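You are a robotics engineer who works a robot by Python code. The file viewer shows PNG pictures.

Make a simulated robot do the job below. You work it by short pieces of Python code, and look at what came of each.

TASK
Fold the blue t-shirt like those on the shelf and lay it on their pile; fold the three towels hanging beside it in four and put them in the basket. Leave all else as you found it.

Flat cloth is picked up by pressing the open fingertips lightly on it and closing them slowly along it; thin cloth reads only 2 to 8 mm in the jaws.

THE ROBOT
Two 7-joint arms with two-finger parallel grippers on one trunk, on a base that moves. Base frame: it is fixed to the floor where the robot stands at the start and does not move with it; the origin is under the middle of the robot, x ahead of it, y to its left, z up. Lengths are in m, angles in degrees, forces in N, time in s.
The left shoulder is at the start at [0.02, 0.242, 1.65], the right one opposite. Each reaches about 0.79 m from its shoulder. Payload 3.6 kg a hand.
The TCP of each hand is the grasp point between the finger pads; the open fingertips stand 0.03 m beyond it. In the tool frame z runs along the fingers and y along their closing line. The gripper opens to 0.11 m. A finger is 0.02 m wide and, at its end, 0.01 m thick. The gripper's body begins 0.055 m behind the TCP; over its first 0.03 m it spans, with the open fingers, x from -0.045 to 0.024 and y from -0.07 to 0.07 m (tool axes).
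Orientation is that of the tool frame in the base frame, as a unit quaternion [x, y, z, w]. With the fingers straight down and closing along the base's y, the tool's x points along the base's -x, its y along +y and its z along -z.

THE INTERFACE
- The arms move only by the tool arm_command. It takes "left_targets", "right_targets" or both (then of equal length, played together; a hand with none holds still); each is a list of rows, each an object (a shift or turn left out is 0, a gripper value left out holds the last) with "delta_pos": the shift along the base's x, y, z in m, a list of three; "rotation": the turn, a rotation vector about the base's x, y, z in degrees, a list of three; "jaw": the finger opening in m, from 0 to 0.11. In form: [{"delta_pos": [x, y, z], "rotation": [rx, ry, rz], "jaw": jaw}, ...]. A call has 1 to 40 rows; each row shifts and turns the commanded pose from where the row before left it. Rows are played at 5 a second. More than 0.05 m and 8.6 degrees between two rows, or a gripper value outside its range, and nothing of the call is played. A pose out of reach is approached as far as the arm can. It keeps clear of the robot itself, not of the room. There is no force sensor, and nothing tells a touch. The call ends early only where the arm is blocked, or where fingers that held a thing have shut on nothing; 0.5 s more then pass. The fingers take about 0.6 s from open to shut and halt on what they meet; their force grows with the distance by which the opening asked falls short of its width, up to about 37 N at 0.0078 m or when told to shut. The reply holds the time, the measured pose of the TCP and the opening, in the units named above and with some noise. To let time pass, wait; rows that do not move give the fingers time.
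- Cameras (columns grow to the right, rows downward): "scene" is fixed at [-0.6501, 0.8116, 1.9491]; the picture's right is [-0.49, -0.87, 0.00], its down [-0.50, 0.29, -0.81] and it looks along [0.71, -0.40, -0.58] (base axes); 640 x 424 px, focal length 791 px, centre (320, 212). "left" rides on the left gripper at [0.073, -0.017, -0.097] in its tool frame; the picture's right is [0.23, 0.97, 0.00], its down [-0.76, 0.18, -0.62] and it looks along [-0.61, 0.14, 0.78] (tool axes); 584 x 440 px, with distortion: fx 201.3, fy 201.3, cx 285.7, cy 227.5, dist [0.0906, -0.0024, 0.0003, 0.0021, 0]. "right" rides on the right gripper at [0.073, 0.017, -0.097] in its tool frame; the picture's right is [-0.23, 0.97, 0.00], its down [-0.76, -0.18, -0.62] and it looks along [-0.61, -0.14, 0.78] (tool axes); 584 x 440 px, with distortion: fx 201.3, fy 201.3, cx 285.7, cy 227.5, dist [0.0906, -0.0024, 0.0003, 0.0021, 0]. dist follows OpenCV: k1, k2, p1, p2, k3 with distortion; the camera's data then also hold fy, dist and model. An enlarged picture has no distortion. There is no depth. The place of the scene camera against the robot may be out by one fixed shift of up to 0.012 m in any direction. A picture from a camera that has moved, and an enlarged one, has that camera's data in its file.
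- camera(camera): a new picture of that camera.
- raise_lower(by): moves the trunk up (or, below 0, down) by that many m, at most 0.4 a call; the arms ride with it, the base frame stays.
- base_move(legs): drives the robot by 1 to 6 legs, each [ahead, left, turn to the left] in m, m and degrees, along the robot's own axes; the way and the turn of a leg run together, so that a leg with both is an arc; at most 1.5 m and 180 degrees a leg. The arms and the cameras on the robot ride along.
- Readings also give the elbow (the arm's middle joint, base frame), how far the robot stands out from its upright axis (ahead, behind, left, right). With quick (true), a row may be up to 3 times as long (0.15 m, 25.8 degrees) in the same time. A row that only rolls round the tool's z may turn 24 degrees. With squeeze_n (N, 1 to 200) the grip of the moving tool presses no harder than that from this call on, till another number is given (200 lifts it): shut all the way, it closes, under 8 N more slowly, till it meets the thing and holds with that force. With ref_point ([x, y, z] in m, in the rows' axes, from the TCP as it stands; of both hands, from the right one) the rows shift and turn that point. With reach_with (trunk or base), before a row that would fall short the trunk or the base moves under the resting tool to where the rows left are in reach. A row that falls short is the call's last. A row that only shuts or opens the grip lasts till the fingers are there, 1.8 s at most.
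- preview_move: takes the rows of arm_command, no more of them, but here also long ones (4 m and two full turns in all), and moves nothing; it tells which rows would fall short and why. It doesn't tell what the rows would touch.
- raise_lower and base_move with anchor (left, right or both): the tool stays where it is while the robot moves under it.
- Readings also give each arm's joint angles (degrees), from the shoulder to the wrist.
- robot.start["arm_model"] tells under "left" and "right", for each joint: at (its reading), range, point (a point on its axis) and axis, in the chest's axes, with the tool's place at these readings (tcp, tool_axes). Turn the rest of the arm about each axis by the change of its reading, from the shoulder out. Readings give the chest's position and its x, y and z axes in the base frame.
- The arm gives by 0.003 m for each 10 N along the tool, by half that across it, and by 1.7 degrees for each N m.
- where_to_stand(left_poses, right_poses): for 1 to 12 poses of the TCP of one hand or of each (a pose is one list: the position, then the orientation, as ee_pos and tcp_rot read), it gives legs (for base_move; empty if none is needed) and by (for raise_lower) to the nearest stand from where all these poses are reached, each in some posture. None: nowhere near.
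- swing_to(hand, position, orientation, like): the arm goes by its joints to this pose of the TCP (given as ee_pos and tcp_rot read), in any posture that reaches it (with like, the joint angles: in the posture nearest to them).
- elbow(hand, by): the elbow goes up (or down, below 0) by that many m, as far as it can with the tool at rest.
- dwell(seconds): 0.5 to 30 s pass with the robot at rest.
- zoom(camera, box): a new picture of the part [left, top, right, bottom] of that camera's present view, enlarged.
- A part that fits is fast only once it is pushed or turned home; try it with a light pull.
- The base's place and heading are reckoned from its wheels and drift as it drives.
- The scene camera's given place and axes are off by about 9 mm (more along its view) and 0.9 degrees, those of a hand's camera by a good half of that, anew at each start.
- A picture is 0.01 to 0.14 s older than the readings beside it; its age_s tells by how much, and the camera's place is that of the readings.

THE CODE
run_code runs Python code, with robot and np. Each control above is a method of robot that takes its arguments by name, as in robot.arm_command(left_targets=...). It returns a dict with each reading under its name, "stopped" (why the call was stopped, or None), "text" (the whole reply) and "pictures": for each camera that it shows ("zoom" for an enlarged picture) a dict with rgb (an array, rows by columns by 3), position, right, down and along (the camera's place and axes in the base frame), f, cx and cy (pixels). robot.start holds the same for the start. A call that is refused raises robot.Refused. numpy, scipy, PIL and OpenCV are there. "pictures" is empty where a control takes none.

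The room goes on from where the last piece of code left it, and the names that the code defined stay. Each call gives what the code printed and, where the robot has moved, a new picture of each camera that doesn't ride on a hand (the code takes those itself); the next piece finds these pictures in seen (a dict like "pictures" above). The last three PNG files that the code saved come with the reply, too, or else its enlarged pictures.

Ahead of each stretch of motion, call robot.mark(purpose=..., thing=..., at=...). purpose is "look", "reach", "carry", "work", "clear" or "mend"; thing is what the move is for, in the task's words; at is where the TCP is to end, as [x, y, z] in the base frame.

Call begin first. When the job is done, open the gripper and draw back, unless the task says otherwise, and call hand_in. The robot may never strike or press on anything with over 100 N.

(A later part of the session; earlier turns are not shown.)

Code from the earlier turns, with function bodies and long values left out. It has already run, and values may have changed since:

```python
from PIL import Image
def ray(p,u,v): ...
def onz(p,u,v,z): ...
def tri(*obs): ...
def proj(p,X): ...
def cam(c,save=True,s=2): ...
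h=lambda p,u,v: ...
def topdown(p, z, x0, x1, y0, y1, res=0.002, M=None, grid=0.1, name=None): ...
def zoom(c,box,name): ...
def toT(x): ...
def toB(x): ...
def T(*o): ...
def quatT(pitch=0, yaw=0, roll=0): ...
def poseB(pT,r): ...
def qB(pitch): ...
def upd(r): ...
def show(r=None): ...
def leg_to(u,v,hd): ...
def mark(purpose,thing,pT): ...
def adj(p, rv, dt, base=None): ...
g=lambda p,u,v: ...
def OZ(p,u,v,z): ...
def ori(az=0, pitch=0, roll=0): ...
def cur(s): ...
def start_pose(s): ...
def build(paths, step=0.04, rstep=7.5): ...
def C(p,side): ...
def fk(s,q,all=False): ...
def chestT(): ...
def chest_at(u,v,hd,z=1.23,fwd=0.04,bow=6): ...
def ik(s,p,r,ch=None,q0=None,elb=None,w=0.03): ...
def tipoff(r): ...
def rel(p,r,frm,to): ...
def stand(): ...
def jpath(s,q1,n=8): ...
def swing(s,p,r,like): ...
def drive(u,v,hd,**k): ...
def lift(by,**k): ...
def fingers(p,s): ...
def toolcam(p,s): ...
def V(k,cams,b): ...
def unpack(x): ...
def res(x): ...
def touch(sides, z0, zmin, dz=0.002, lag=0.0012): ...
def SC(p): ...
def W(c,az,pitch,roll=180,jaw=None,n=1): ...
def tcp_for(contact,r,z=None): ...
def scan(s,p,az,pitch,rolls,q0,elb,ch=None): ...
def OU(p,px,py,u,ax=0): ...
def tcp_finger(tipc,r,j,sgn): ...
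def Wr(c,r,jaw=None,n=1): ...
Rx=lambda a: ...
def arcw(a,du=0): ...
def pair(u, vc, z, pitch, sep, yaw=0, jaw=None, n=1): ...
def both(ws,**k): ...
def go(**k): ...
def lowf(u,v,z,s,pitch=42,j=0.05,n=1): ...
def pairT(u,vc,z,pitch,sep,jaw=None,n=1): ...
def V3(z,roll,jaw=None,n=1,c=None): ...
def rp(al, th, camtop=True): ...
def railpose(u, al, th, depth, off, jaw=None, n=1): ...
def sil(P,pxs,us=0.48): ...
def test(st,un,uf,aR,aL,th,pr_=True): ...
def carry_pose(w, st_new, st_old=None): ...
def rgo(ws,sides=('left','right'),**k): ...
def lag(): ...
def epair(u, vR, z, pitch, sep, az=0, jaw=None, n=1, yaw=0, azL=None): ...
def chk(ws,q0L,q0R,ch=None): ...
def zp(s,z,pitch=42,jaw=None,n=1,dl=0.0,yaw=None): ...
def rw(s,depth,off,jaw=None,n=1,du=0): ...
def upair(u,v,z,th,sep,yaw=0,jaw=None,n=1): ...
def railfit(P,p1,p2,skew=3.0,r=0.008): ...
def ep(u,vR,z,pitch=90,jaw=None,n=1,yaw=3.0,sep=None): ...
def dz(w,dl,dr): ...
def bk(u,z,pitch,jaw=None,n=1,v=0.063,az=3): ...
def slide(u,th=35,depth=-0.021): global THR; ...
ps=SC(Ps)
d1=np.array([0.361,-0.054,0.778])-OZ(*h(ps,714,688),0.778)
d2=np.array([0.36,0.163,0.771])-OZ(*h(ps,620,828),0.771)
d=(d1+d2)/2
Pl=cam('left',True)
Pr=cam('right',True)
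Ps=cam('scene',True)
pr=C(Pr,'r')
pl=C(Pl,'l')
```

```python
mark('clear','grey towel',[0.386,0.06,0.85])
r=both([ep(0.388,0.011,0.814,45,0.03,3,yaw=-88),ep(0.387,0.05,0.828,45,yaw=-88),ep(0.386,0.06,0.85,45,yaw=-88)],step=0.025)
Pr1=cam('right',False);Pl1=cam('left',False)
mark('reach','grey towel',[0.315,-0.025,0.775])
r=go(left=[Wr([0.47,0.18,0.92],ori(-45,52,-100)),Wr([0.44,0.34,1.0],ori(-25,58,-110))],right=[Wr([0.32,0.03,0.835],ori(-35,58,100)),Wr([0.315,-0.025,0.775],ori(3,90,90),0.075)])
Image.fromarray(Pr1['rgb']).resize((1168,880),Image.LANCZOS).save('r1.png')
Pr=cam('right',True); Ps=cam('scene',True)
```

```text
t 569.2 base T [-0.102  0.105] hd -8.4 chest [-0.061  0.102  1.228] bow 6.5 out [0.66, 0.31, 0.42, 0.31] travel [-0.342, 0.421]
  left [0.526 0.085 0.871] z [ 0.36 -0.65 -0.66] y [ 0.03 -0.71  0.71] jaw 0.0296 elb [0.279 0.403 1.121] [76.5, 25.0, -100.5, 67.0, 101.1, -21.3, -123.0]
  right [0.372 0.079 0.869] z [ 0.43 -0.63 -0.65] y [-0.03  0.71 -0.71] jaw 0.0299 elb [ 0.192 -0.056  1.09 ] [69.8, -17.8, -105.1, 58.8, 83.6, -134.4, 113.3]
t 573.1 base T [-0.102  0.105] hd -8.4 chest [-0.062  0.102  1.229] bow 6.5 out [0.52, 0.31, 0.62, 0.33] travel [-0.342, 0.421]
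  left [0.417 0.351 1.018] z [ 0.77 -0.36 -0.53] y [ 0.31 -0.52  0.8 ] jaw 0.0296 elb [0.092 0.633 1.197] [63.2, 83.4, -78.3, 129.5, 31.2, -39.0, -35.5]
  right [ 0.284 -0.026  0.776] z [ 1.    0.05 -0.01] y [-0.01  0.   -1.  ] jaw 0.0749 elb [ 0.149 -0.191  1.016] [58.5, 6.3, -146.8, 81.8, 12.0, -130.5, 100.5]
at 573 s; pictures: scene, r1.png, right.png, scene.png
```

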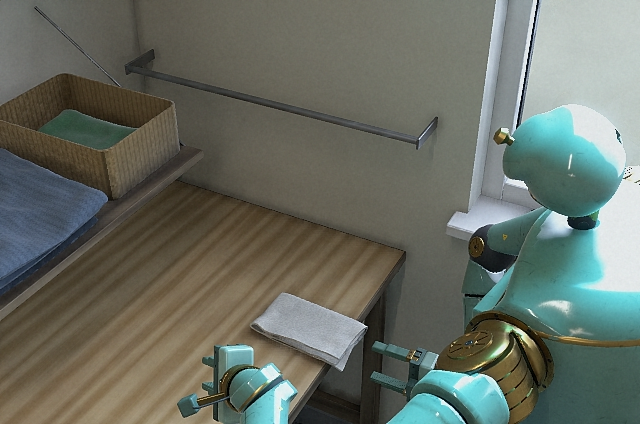

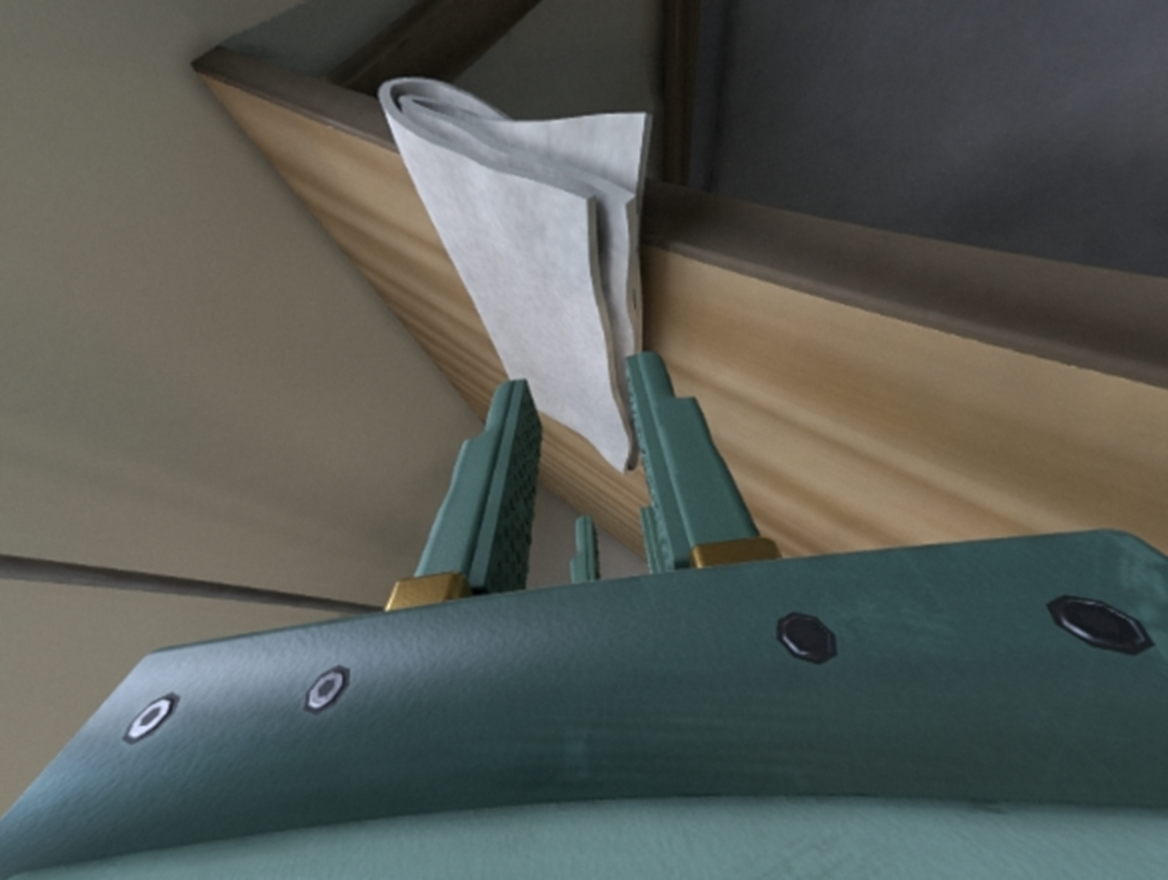

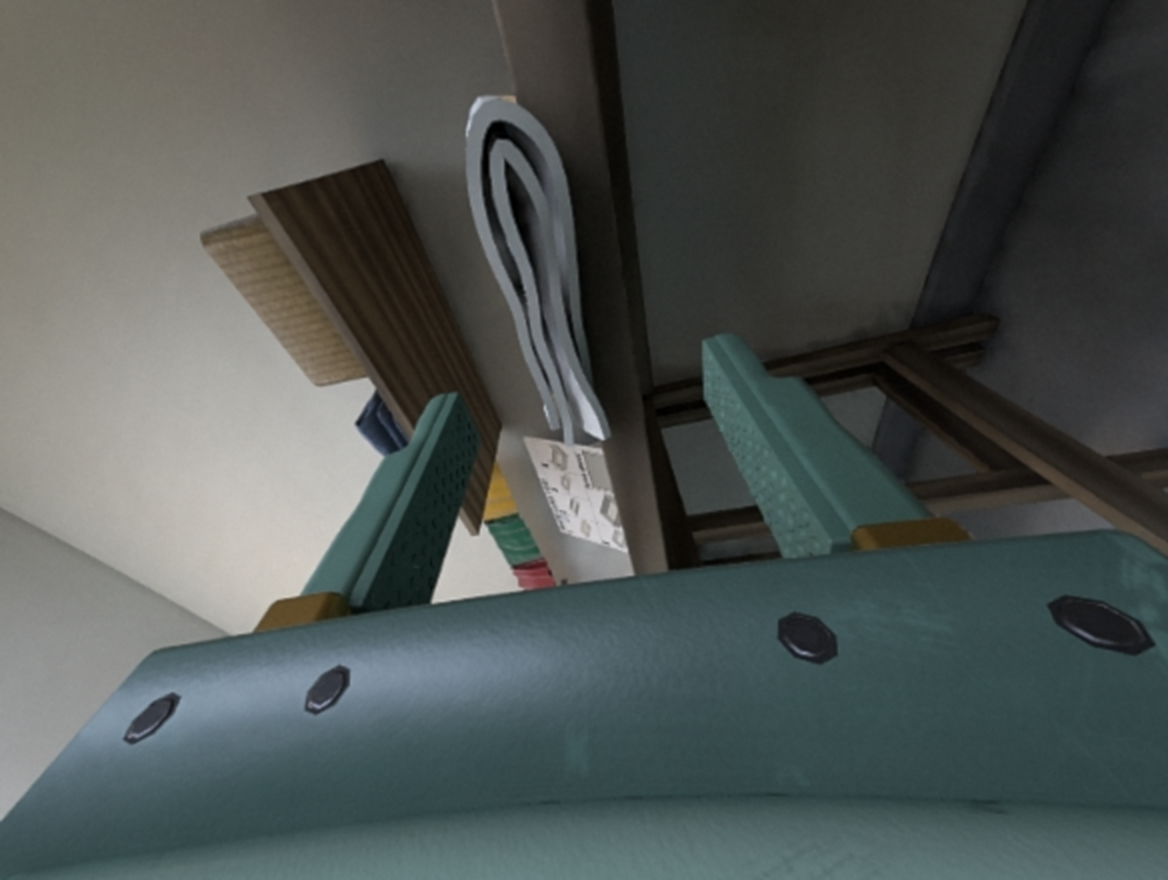

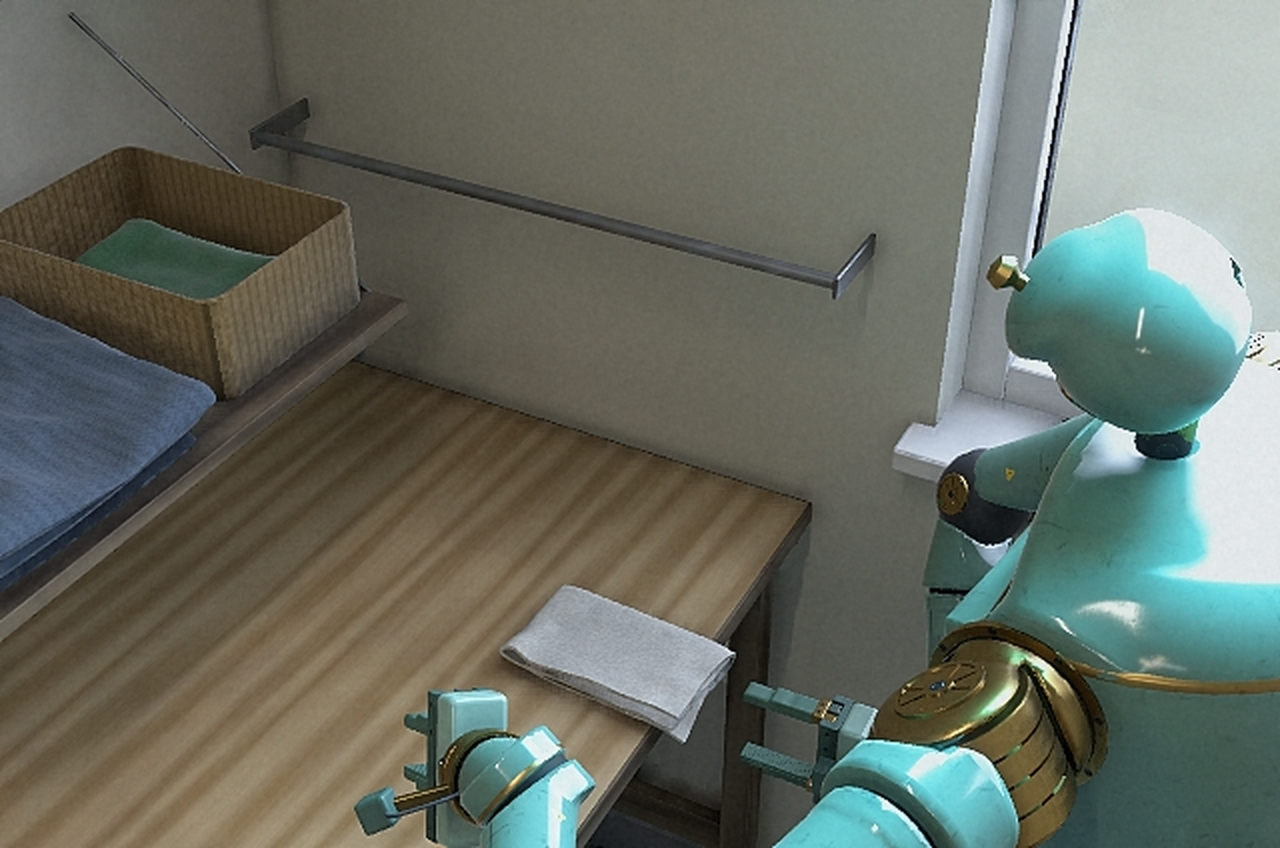

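```python
pr=C(Pr,'r');p1=C(Pr1,'r')
print('top',T(h(p1,592,197),h(pr,556,428)))
print('2nd',T(h(p1,630,202),h(pr,571,442)))
print('bot',T(h(p1,648,114),h(pr,606,437)))
print('fold',T(h(p1,387,85),h(pr,485,103)))
for x,y in ((400,155),(645,247),(1160,385)): print('edge',OZ(*h(p1,x,y),0.782))
for u in (0.355,0.362): print([OU(*h(pr,x,y),u) for x,y in ((467,170),(578,250),(520,330),(585,330),(490,100))])
```

```text
top (array([0.365, 0.024, 0.799]), [0.0004, 0.0004])
2nd (array([0.366, 0.036, 0.794]), [0.0003, 0.0003])
bot (array([0.355, 0.028, 0.774]), [0.0009, 0.0009])
fold (array([ 0.36 , -0.096,  0.789]), [0.0007, 0.0007])
edge [ 0.397 -0.128  0.782]
edge [0.391 0.034 0.782]
edge [0.384 0.169 0.782]
[array([ 0.355 , -0.0838,  0.7993]), array([ 0.355 , -0.0558,  0.7711]), array([ 0.355 , -0.0334,  0.799 ]), array([ 0.355 , -0.0277,  0.7742]), array([ 0.355 , -0.0963,  0.7872])]
[array([ 0.362 , -0.0832,  0.8008]), array([ 0.362 , -0.054 ,  0.7712]), array([ 0.362 , -0.0305,  0.8005]), array([ 0.362 , -0.0245,  0.7745]), array([ 0.362 , -0.0963,  0.7881])]
at 573 s; pictures: none, as the robot has not moved
```

```python
o3=ori(3,90,90)
mark('reach','grey towel',[0.386,-0.033,0.79])
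r=go(right=[Wr([0.348,-0.034,0.78],o3,0.068),Wr([0.3875,-0.033,0.78],o3),Wr([0.3865,-0.033,0.789],o3,0.03,2),Wr([0.386,-0.033,0.79],o3,0,3)],step=0.02)
Pr=cam('right',True); Ps=cam('scene',True)
```

```text
t 576.1 base T [-0.102  0.105] hd -8.4 chest [-0.062  0.102  1.228] bow 6.5 out [0.52, 0.31, 0.62, 0.36] travel [-0.342, 0.421]
  left [0.417 0.351 1.018] z [ 0.77 -0.36 -0.53] y [ 0.31 -0.52  0.8 ] jaw 0.0296 elb [0.092 0.633 1.196] [63.2, 83.4, -78.2, 129.5, 31.3, -39.0, -35.6]
  right [ 0.356 -0.034  0.791] z [ 1.    0.05 -0.01] y [-0.01  0.   -1.  ] jaw 0.0096 elb [ 0.145 -0.221  1.021] [58.5, 12.8, -131.8, 77.1, -9.3, -106.8, 82.3]
at 576 s; pictures: scene, right.png, scene.png
```

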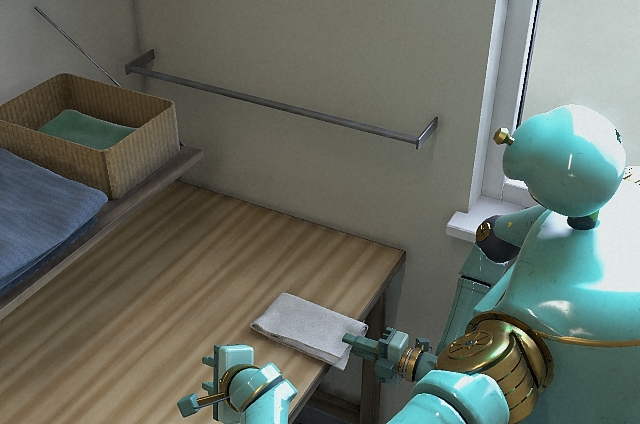

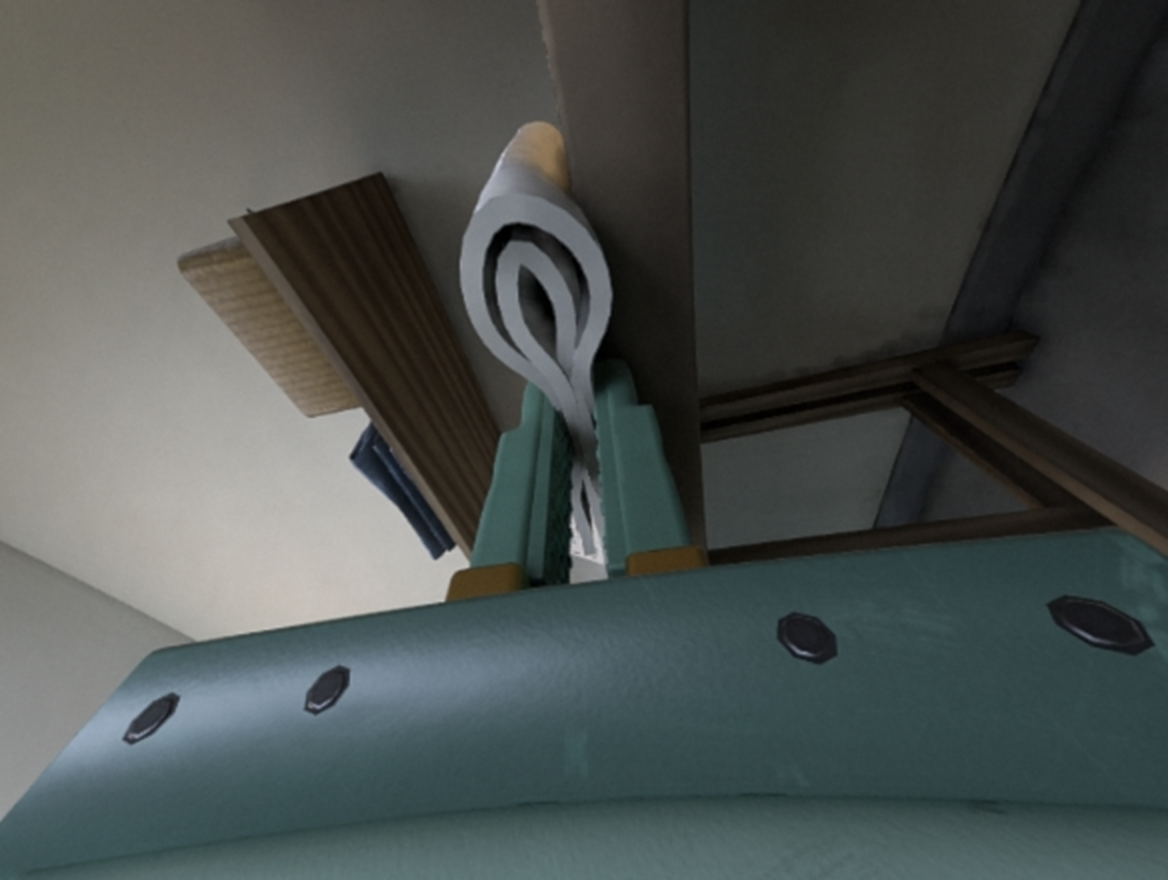

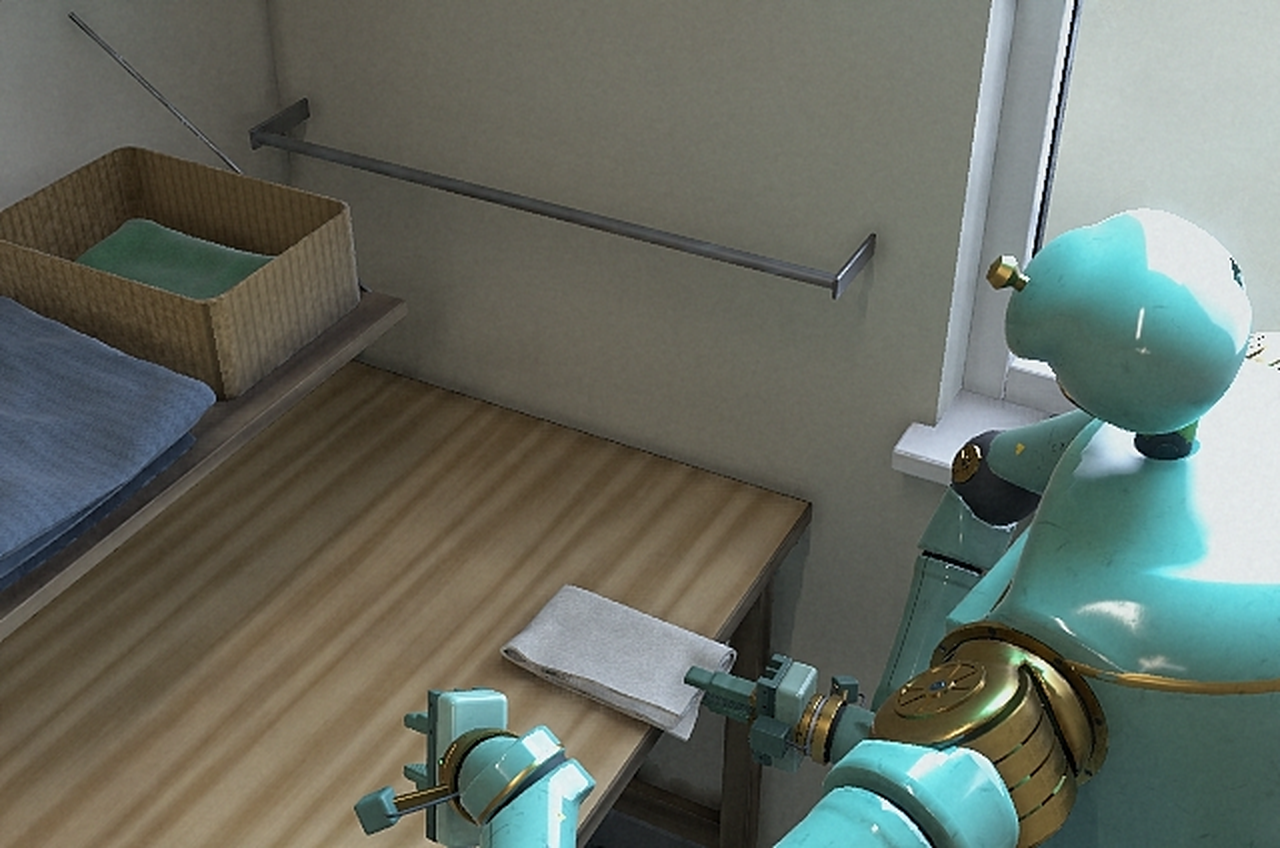

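```python
mark('carry','grey towel',[0.43,-0.09,1.44])
r=go(right=[Wr([0.392,-0.033,0.85],ori(3,86,90)),Wr([0.44,-0.04,1.0],ori(0,80,90)),Wr([0.45,-0.06,1.18],ori(-4,80,90))])
Pr=cam('right',True)
```

```text
t 578.9 base T [-0.102  0.105] hd -8.4 chest [-0.062  0.102  1.229] bow 6.5 out [0.57, 0.31, 0.62, 0.45] travel [-0.342, 0.421]
  left [0.417 0.352 1.018] z [ 0.77 -0.36 -0.53] y [ 0.31 -0.52  0.8 ] jaw 0.0296 elb [0.092 0.634 1.197] [63.2, 83.6, -78.3, 129.5, 31.3, -38.9, -35.6]
  right [ 0.42  -0.058  1.186] z [ 0.98 -0.07 -0.18] y [-0.18  0.01 -0.98] jaw 0.0094 elb [ 0.174 -0.327  1.249] [101.9, 33.6, -97.0, 126.1, 44.6, -105.3, 38.6]
at 579 s; pictures: scene, right.png
```

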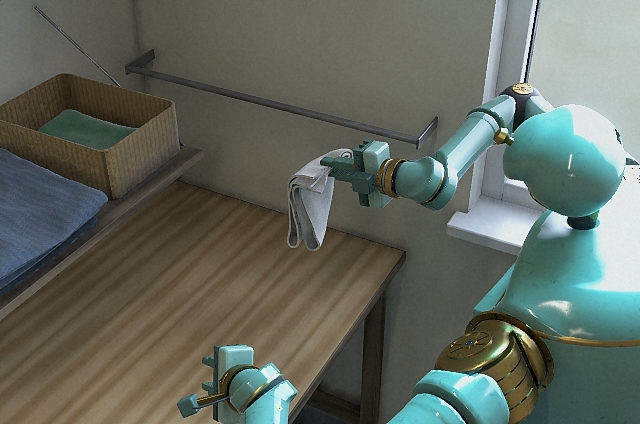

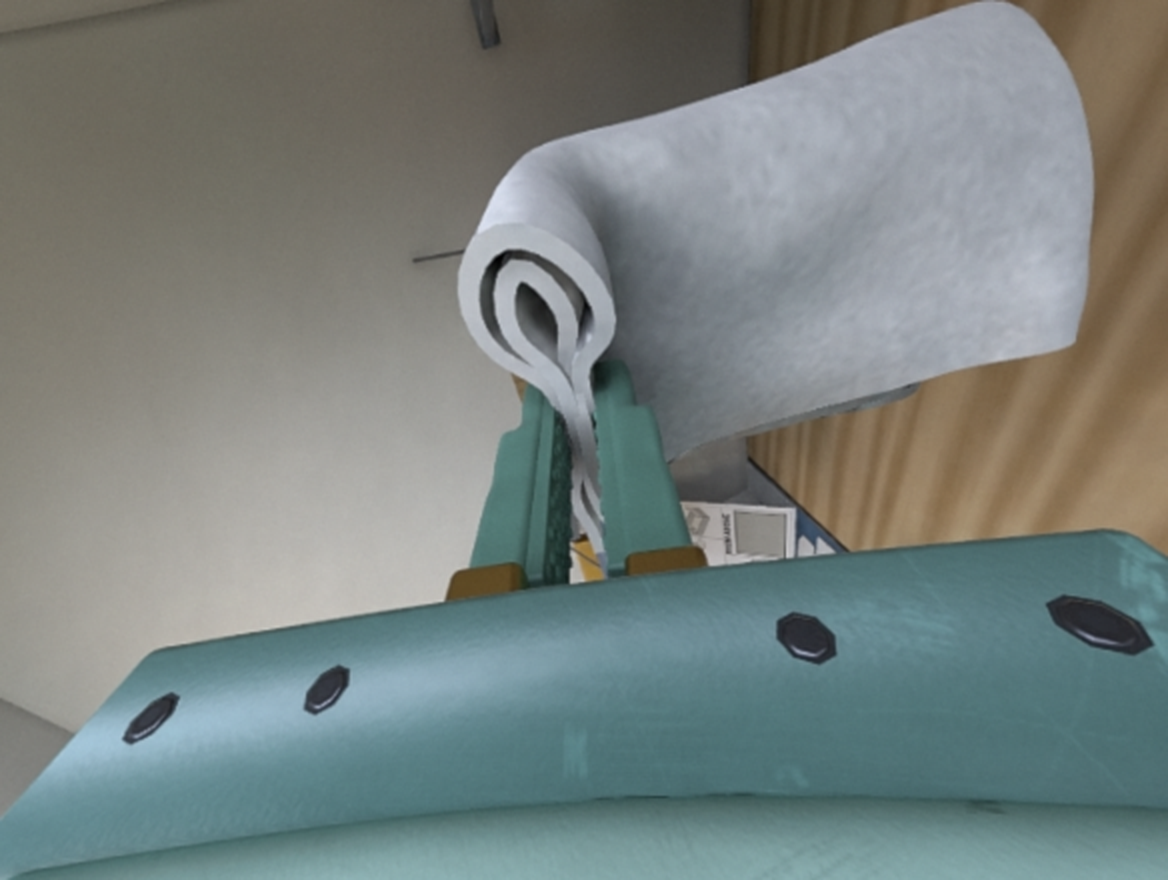

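```python
mark('carry','grey towel',[0.46,-0.06,1.45])
r=go(right=[Wr([0.46,-0.06,1.45],ori(-6,80,90))])
Pr=cam('right',True)
```

```text
t 582.2 base T [-0.102  0.105] hd -8.4 chest [-0.061  0.102  1.228] bow 6.5 out [0.58, 0.31, 0.62, 0.42] travel [-0.342, 0.421]
  left [0.417 0.352 1.018] z [ 0.77 -0.36 -0.53] y [ 0.31 -0.52  0.8 ] jaw 0.0296 elb [0.092 0.634 1.197] [63.3, 83.6, -78.3, 129.6, 31.4, -38.9, -35.7]
  right [ 0.431 -0.056  1.456] z [ 0.98 -0.1  -0.18] y [-0.18  0.02 -0.98] jaw 0.0094 elb [ 0.15  -0.289  1.383] [127.6, 26.7, -77.4, 100.7, 78.6, -102.0, 11.5]
at 583 s; pictures: scene, right.png
```

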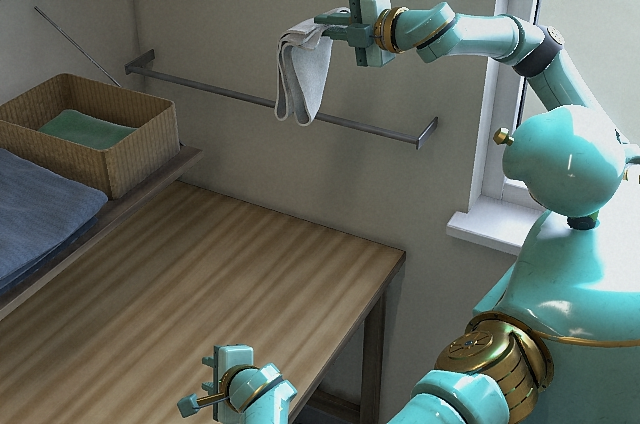

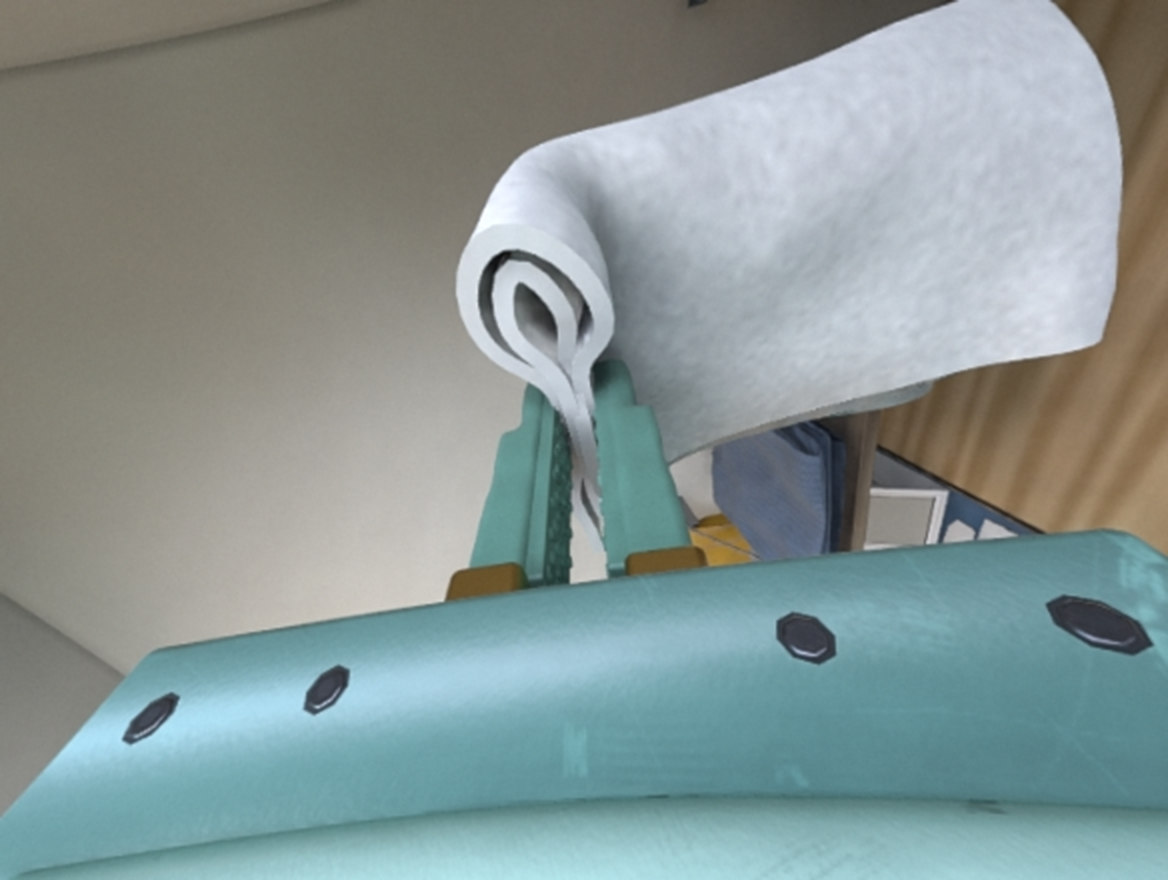

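```python
mark('carry','grey towel',[0.93,0.08,1.45])
drive(0.18,0.21,9)
Pr0=cam('right',False)
r=go(right=[Wr([0.93,0.08,1.45],ori(2,76,90))])
Pr=cam('right',True); Ps=cam('scene',True)
```

```text
t 586.9 base T [0.183 0.217] hd 9.4 chest [0.219 0.22  1.228] bow 6.5 out [0.58, 0.31, 0.62, 0.42] travel [-0.342, 0.421]
  left [0.602 0.601 1.019] z [ 0.84 -0.11 -0.53] y [ 0.45 -0.41  0.8 ] jaw 0.0296 elb [0.207 0.774 1.197] [63.3, 83.6, -78.3, 129.6, 31.4, -38.9, -35.7]
  right [0.736 0.215 1.456] z [ 0.96  0.19 -0.18] y [-0.18 -0.03 -0.98] jaw 0.0094 elb [ 0.538 -0.09   1.383] [127.6, 26.7, -77.4, 100.8, 78.6, -102.1, 11.8]
t 589.4 base T [0.183 0.217] hd 9.4 chest [0.219 0.221 1.228] bow 6.5 out [0.73, 0.31, 0.62, 0.45] travel [-0.342, 0.421]
  left [0.602 0.601 1.018] z [ 0.84 -0.11 -0.53] y [ 0.45 -0.41  0.8 ] jaw 0.0296 elb [0.207 0.774 1.197] [63.3, 83.6, -78.3, 129.6, 31.4, -38.9, -35.7]
  right [0.901 0.079 1.457] z [ 0.97  0.04 -0.24] y [-0.24 -0.01 -0.97] jaw 0.0094 elb [ 0.551 -0.108  1.346] [120.0, 30.7, -75.2, 69.8, 68.1, -79.5, -20.7]
at 591 s; pictures: scene, right.png, scene.png
```

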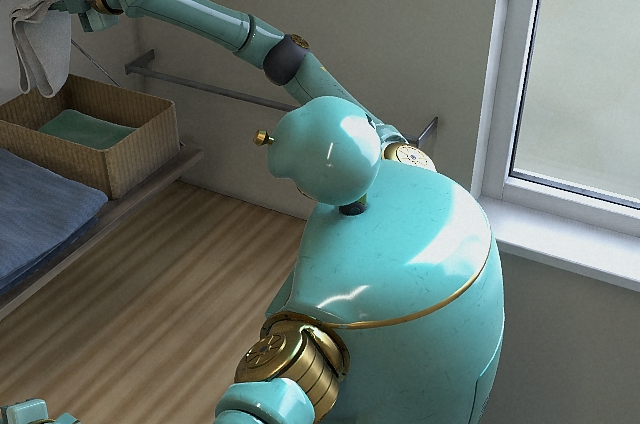

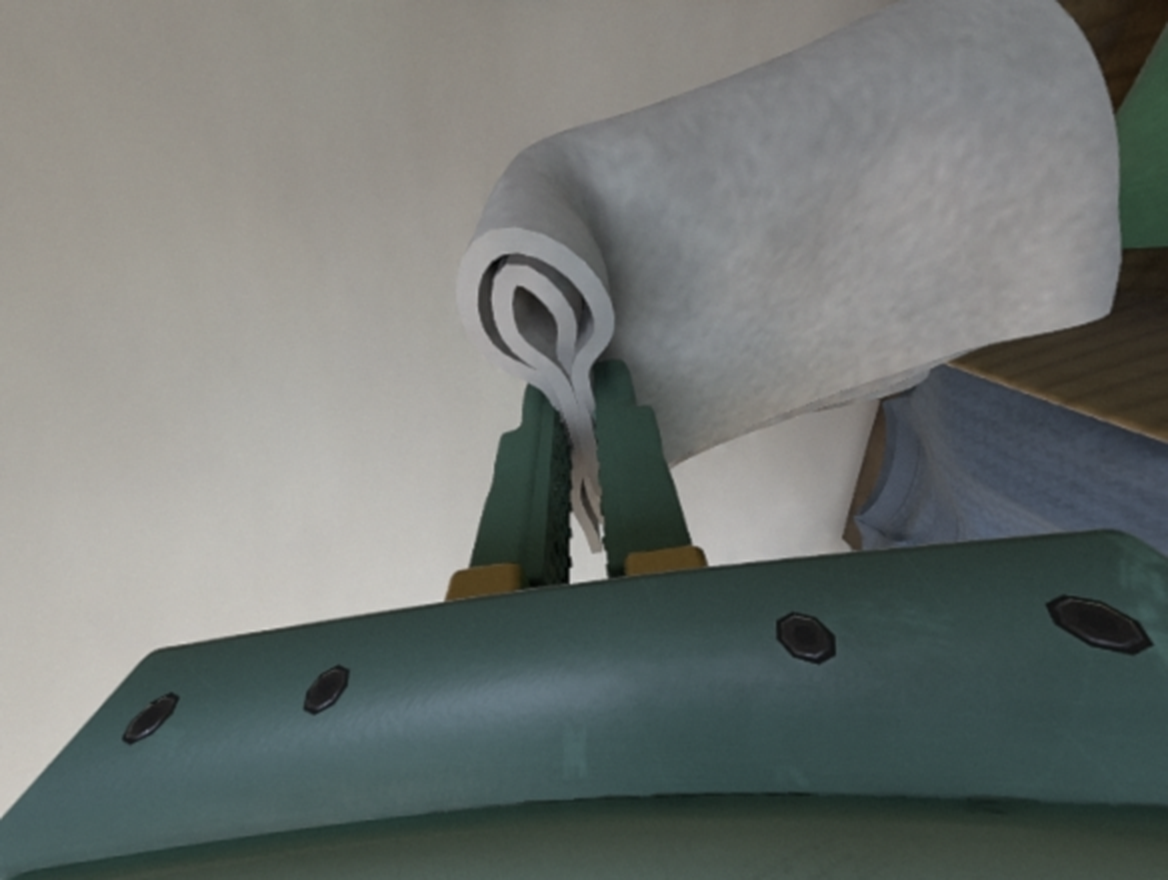

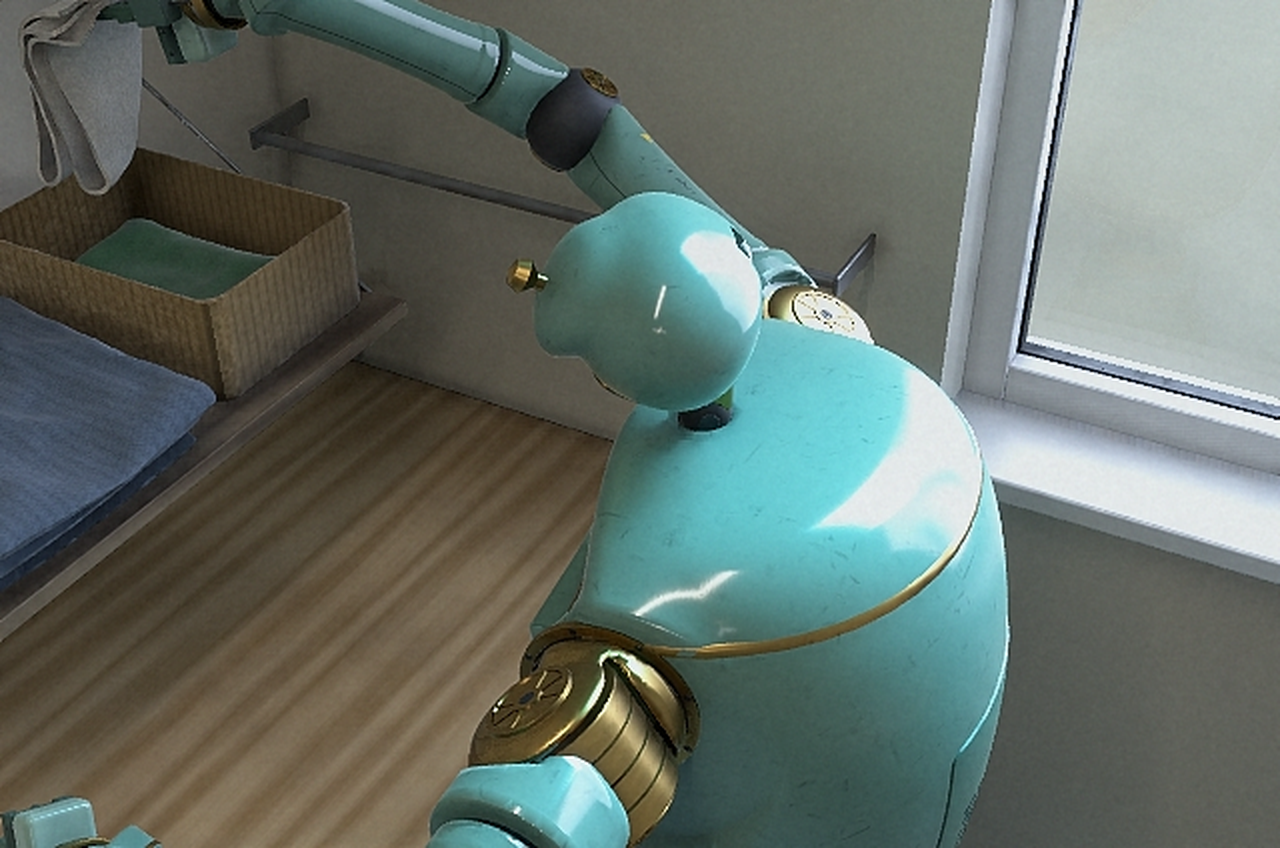

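```python
pr=C(Pr,'r');ps=SC(Ps);p0=C(Pr0,'r')
for x,y in ((950,362),(1060,402),(1165,441)): print('left rim',OZ(*h(pr,x,y),1.235))
for x,y in ((1125,248),(1166,248),(1120,105),(1166,30)): print('green',OZ(*h(pr,x,y),1.177))
print('near loop corner',T(h(pr,1108,316),h(ps,92,193)))
print('far loop corner',T(h(pr,925,378),h(ps,48,184)))
for x,y in ((128,148),(347,203),(210,303),(0,240),(0,213)): print('scene rim',OZ(*h(ps,x,y),1.235))
for x,y in ((135,220),(272,258),(80,258)): print('scene green',OZ(*h(ps,x,y),1.177))
Image.fromarray(Pr0['rgb']).resize((1168,880),Image.LANCZOS).save('r0.png')
zoom('scene',[0,0,200,212],'zs.png')
```

```text
left rim [0.985 0.172 1.235]
left rim [0.937 0.171 1.235]
left rim [0.904 0.171 1.235]
green [0.98  0.131 1.177]
green [0.968 0.129 1.177]
green [1.011 0.079 1.177]
green [1.01  0.057 1.177]
near loop corner (array([0.924, 0.112, 1.282]), [0.0083, 0.0083])
far loop corner (array([0.951, 0.141, 1.299]), [0.0042, 0.0042])
scene rim [ 1.054 -0.05   1.235]
scene rim [ 0.778 -0.059  1.235]
scene rim [0.769 0.153 1.235]
scene rim [1.019 0.158 1.235]
scene rim [1.06  0.118 1.235]
scene green [ 1.022 -0.011  1.177]
scene green [ 0.845 -0.015  1.177]
scene green [1.014 0.076 1.177]
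at 593 s; pictures: r0.png, zs.png
```

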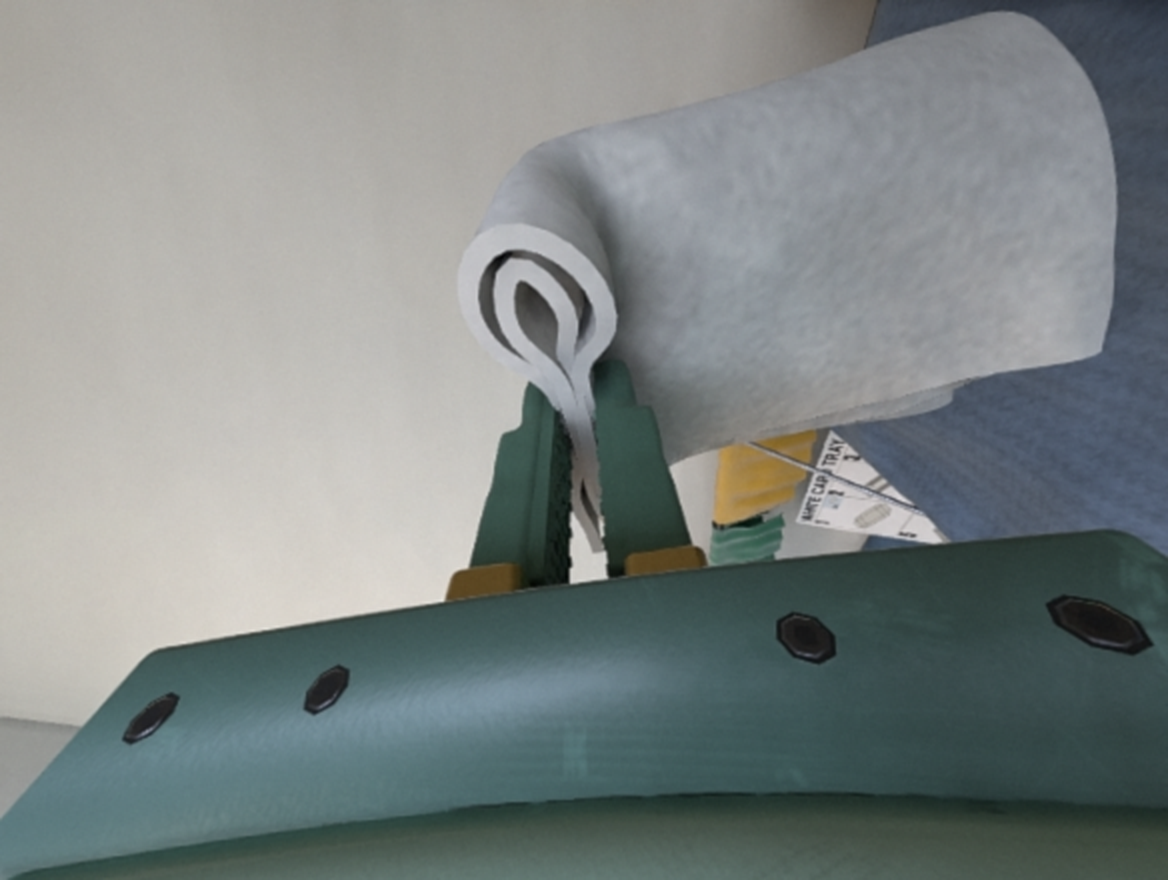

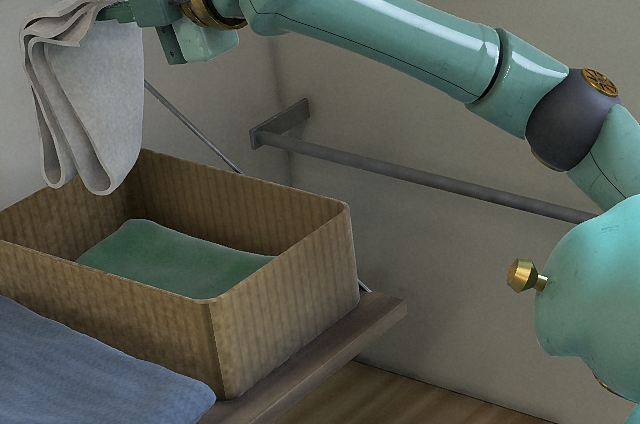

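```python
mark('carry','grey towel',[0.985,0.068,1.295])
V=0.064
r=go(right=[bk(u,z+0.025,p,v=V) for u,z,p in ((0.975,1.405,75),(0.99,1.365,73),(1.02,1.328,71),(1.013,1.302,67),(0.985,1.27,59))],step=0.025)
Pr=cam('right',True); zoom('scene',[0,0,240,212],'zs.png')
```

```text
t 596.3 base T [0.183 0.217] hd 9.4 chest [0.22  0.221 1.229] bow 6.5 out [0.78, 0.31, 0.62, 0.43] travel [-0.342, 0.421]
  left [0.602 0.601 1.018] z [ 0.84 -0.11 -0.53] y [ 0.45 -0.41  0.8 ] jaw 0.0296 elb [0.207 0.774 1.197] [63.3, 83.6, -78.3, 129.6, 31.4, -38.9, -35.7]
  right [0.96  0.067 1.31 ] z [ 0.85  0.04 -0.52] y [-0.52 -0.03 -0.86] jaw 0.0094 elb [ 0.572 -0.088  1.299] [109.5, 27.5, -76.5, 56.6, 76.0, -75.6, -31.3]
at 597 s; pictures: scene, right.png, zs.png
```

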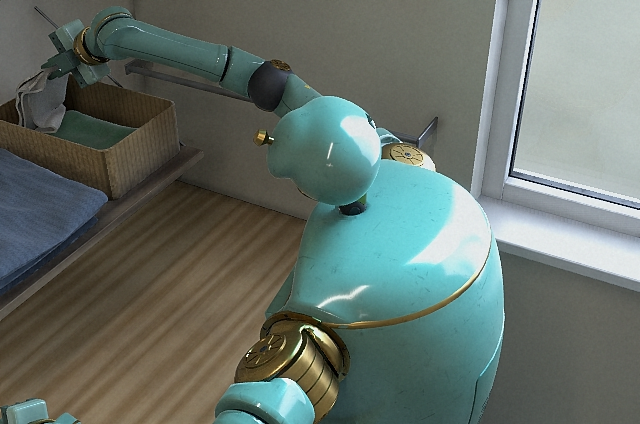

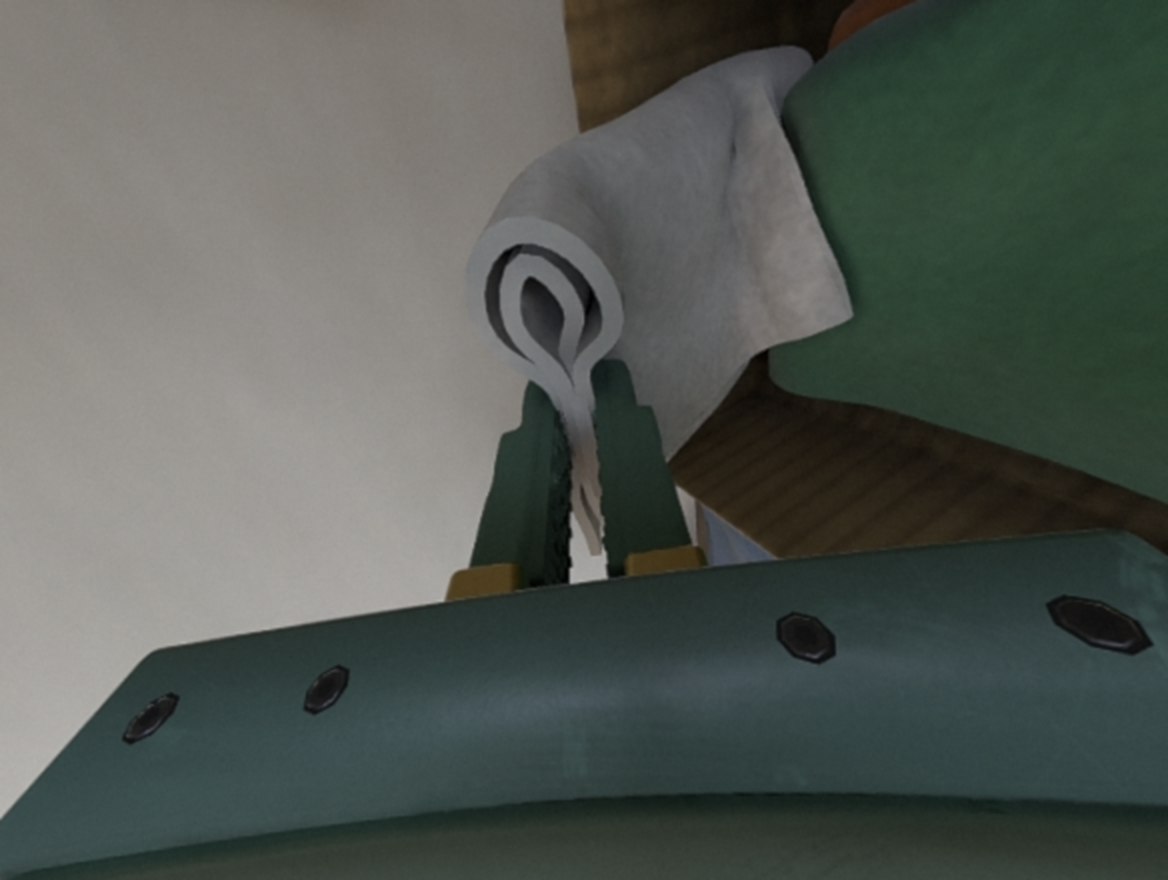

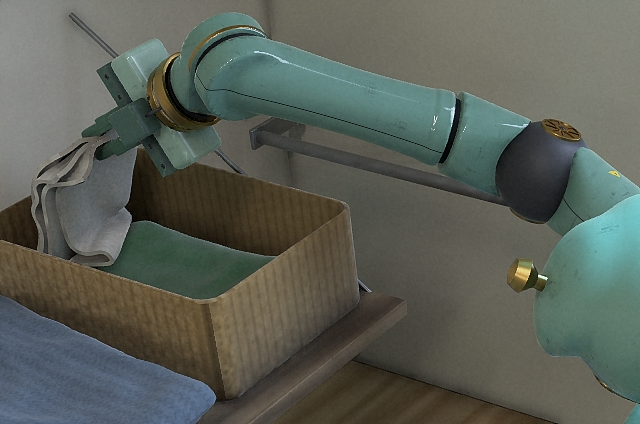

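```python
pr=C(Pr,'r')
for x,y in ((852,317),(815,205),(782,115),(810,55),(755,352),(735,150)): print('end',OZ(*h(pr,x,y),1.183))
for x,y in ((770,350),(775,388),(790,100),(830,50),(915,2),(1160,497)): print('green',OZ(*h(pr,x,y),1.172))
for x,y in ((563,3),(580,130),(675,483),(778,556)): print('rim',OZ(*h(pr,x,y),1.235))
for pz in ((1.03,1.375,70),(1.03,1.375,55),(1.03,1.375,45),(1.02,1.36,40),(1.035,1.38,60)):
    print(pz,end=' ');go(right=[bk(*pz,v=V)],preview=True)
zoom('scene',[0,55,90,145],'zs.png');zoom('right',[320,0,460,210],'zr.png')
```

```text
end [0.971 0.084 1.183]
end [0.994 0.047 1.183]
end [1.013 0.021 1.183]
end [1.007 0.008 1.183]
end [1.011 0.111 1.183]
end [1.033 0.03  1.183]
green [1.011 0.115 1.172]
green [1.004 0.136 1.172]
green [1.02  0.019 1.172]
green [1.008 0.009 1.172]
green [0.986 0.004 1.172]
green [0.886 0.124 1.172]
rim [ 1.064 -0.021  1.235]
rim [1.063 0.01  1.235]
rim [1.013 0.173 1.235]
rim [0.948 0.17  1.235]
(1.03, 1.375, 70) 3 rows; every row is in reach
(1.03, 1.375, 55) 3 rows; right hand would fall short: row 2, 3 (row 2: the arm is stretched; short by 0.009 m and 0.0 degrees; no clear posture reaches the last pose from here; it does with the base 0.1 m ahead and 0.0 to the left; with reach_with the robot looks for a place from which the rows are in reach)
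(1.03, 1.375, 45) 3 rows; right hand would fall short: row 2, 3 (row 2: the arm is stretched; short by 0.026 m and 4.0 degrees; no clear posture reaches the last pose from here; it does with the base 0.1 m ahead and 0.0 to the left and the trunk moved by 0.15; with reach_with the robot looks for a place from which the rows are in reach)
(1.02, 1.36, 40) 3 rows; right hand would fall short: row 2, 3 (row 2: the arm is stretched; short by 0.022 m and 5.0 degrees; no clear posture reaches the last pose from here; it does with the base 0.1 m ahead and 0.0 to the left and the trunk moved by 0.15; with reach_with the robot looks for a place from which the rows are in reach)
(1.035, 1.38, 60) 3 rows; right hand would fall short: row 3 (row 3: the arm is stretched; short by 0.035 m and 0.0 degrees; no clear posture reaches the last pose from here; it does with the base 0.1 m ahead and 0.0 to the left; with reach_with the robot looks for a place from which the rows are in reach)
at 597 s; pictures: scene, zs.png, zr.png
```

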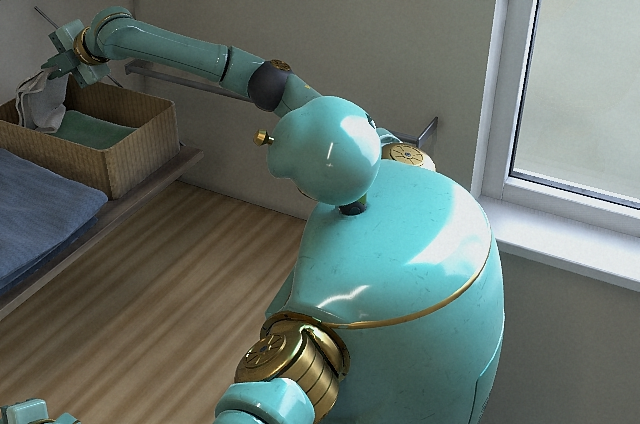

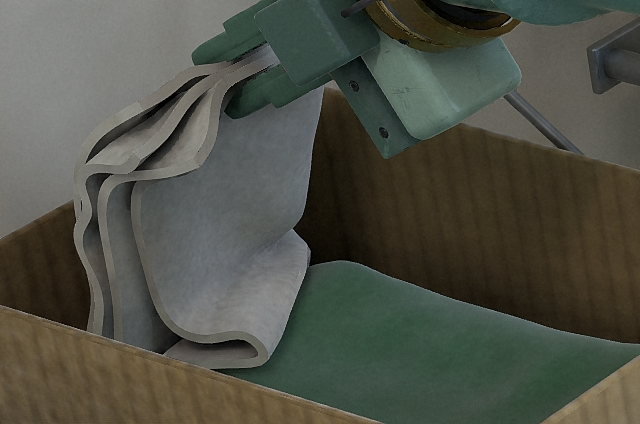

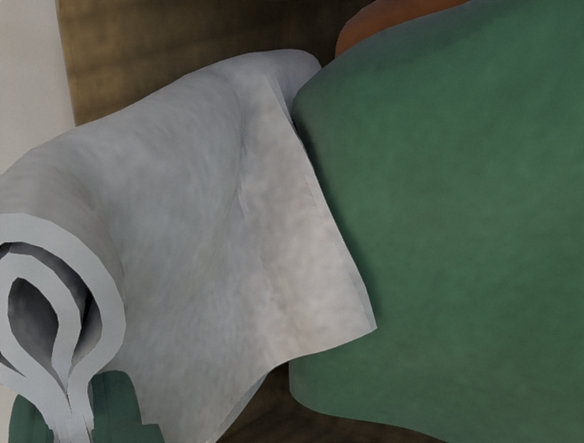

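```python
W1=[bk(1.0,1.345,68,v=V),bk(1.02,1.385,75,v=V),bk(1.042,1.378,76,v=V)]
go(right=W1,preview=True,step=0.025)
mark('mend','grey towel',[1.042,0.07,1.378])
r=go(right=W1,step=0.025)
Pr=cam('right',True); zoom('scene',[0,0,160,150],'zs.png')
```

```text
5 rows; every row is in reach
t 599.6 base T [0.183 0.217] hd 9.4 chest [0.22  0.221 1.229] bow 6.5 out [0.84, 0.31, 0.62, 0.37] travel [-0.342, 0.421]
  left [0.602 0.601 1.018] z [ 0.84 -0.11 -0.53] y [ 0.45 -0.41  0.8 ] jaw 0.0296 elb [0.207 0.774 1.197] [63.3, 83.6, -78.3, 129.6, 31.4, -38.9, -35.7]
  right [1.013 0.07  1.386] z [ 0.97  0.05 -0.24] y [-0.24 -0.01 -0.97] jaw 0.0094 elb [ 0.576 -0.027  1.32 ] [112.7, 15.9, -74.4, 31.7, 62.4, -50.7, -46.7]
at 600 s; pictures: scene, right.png, zs.png
```

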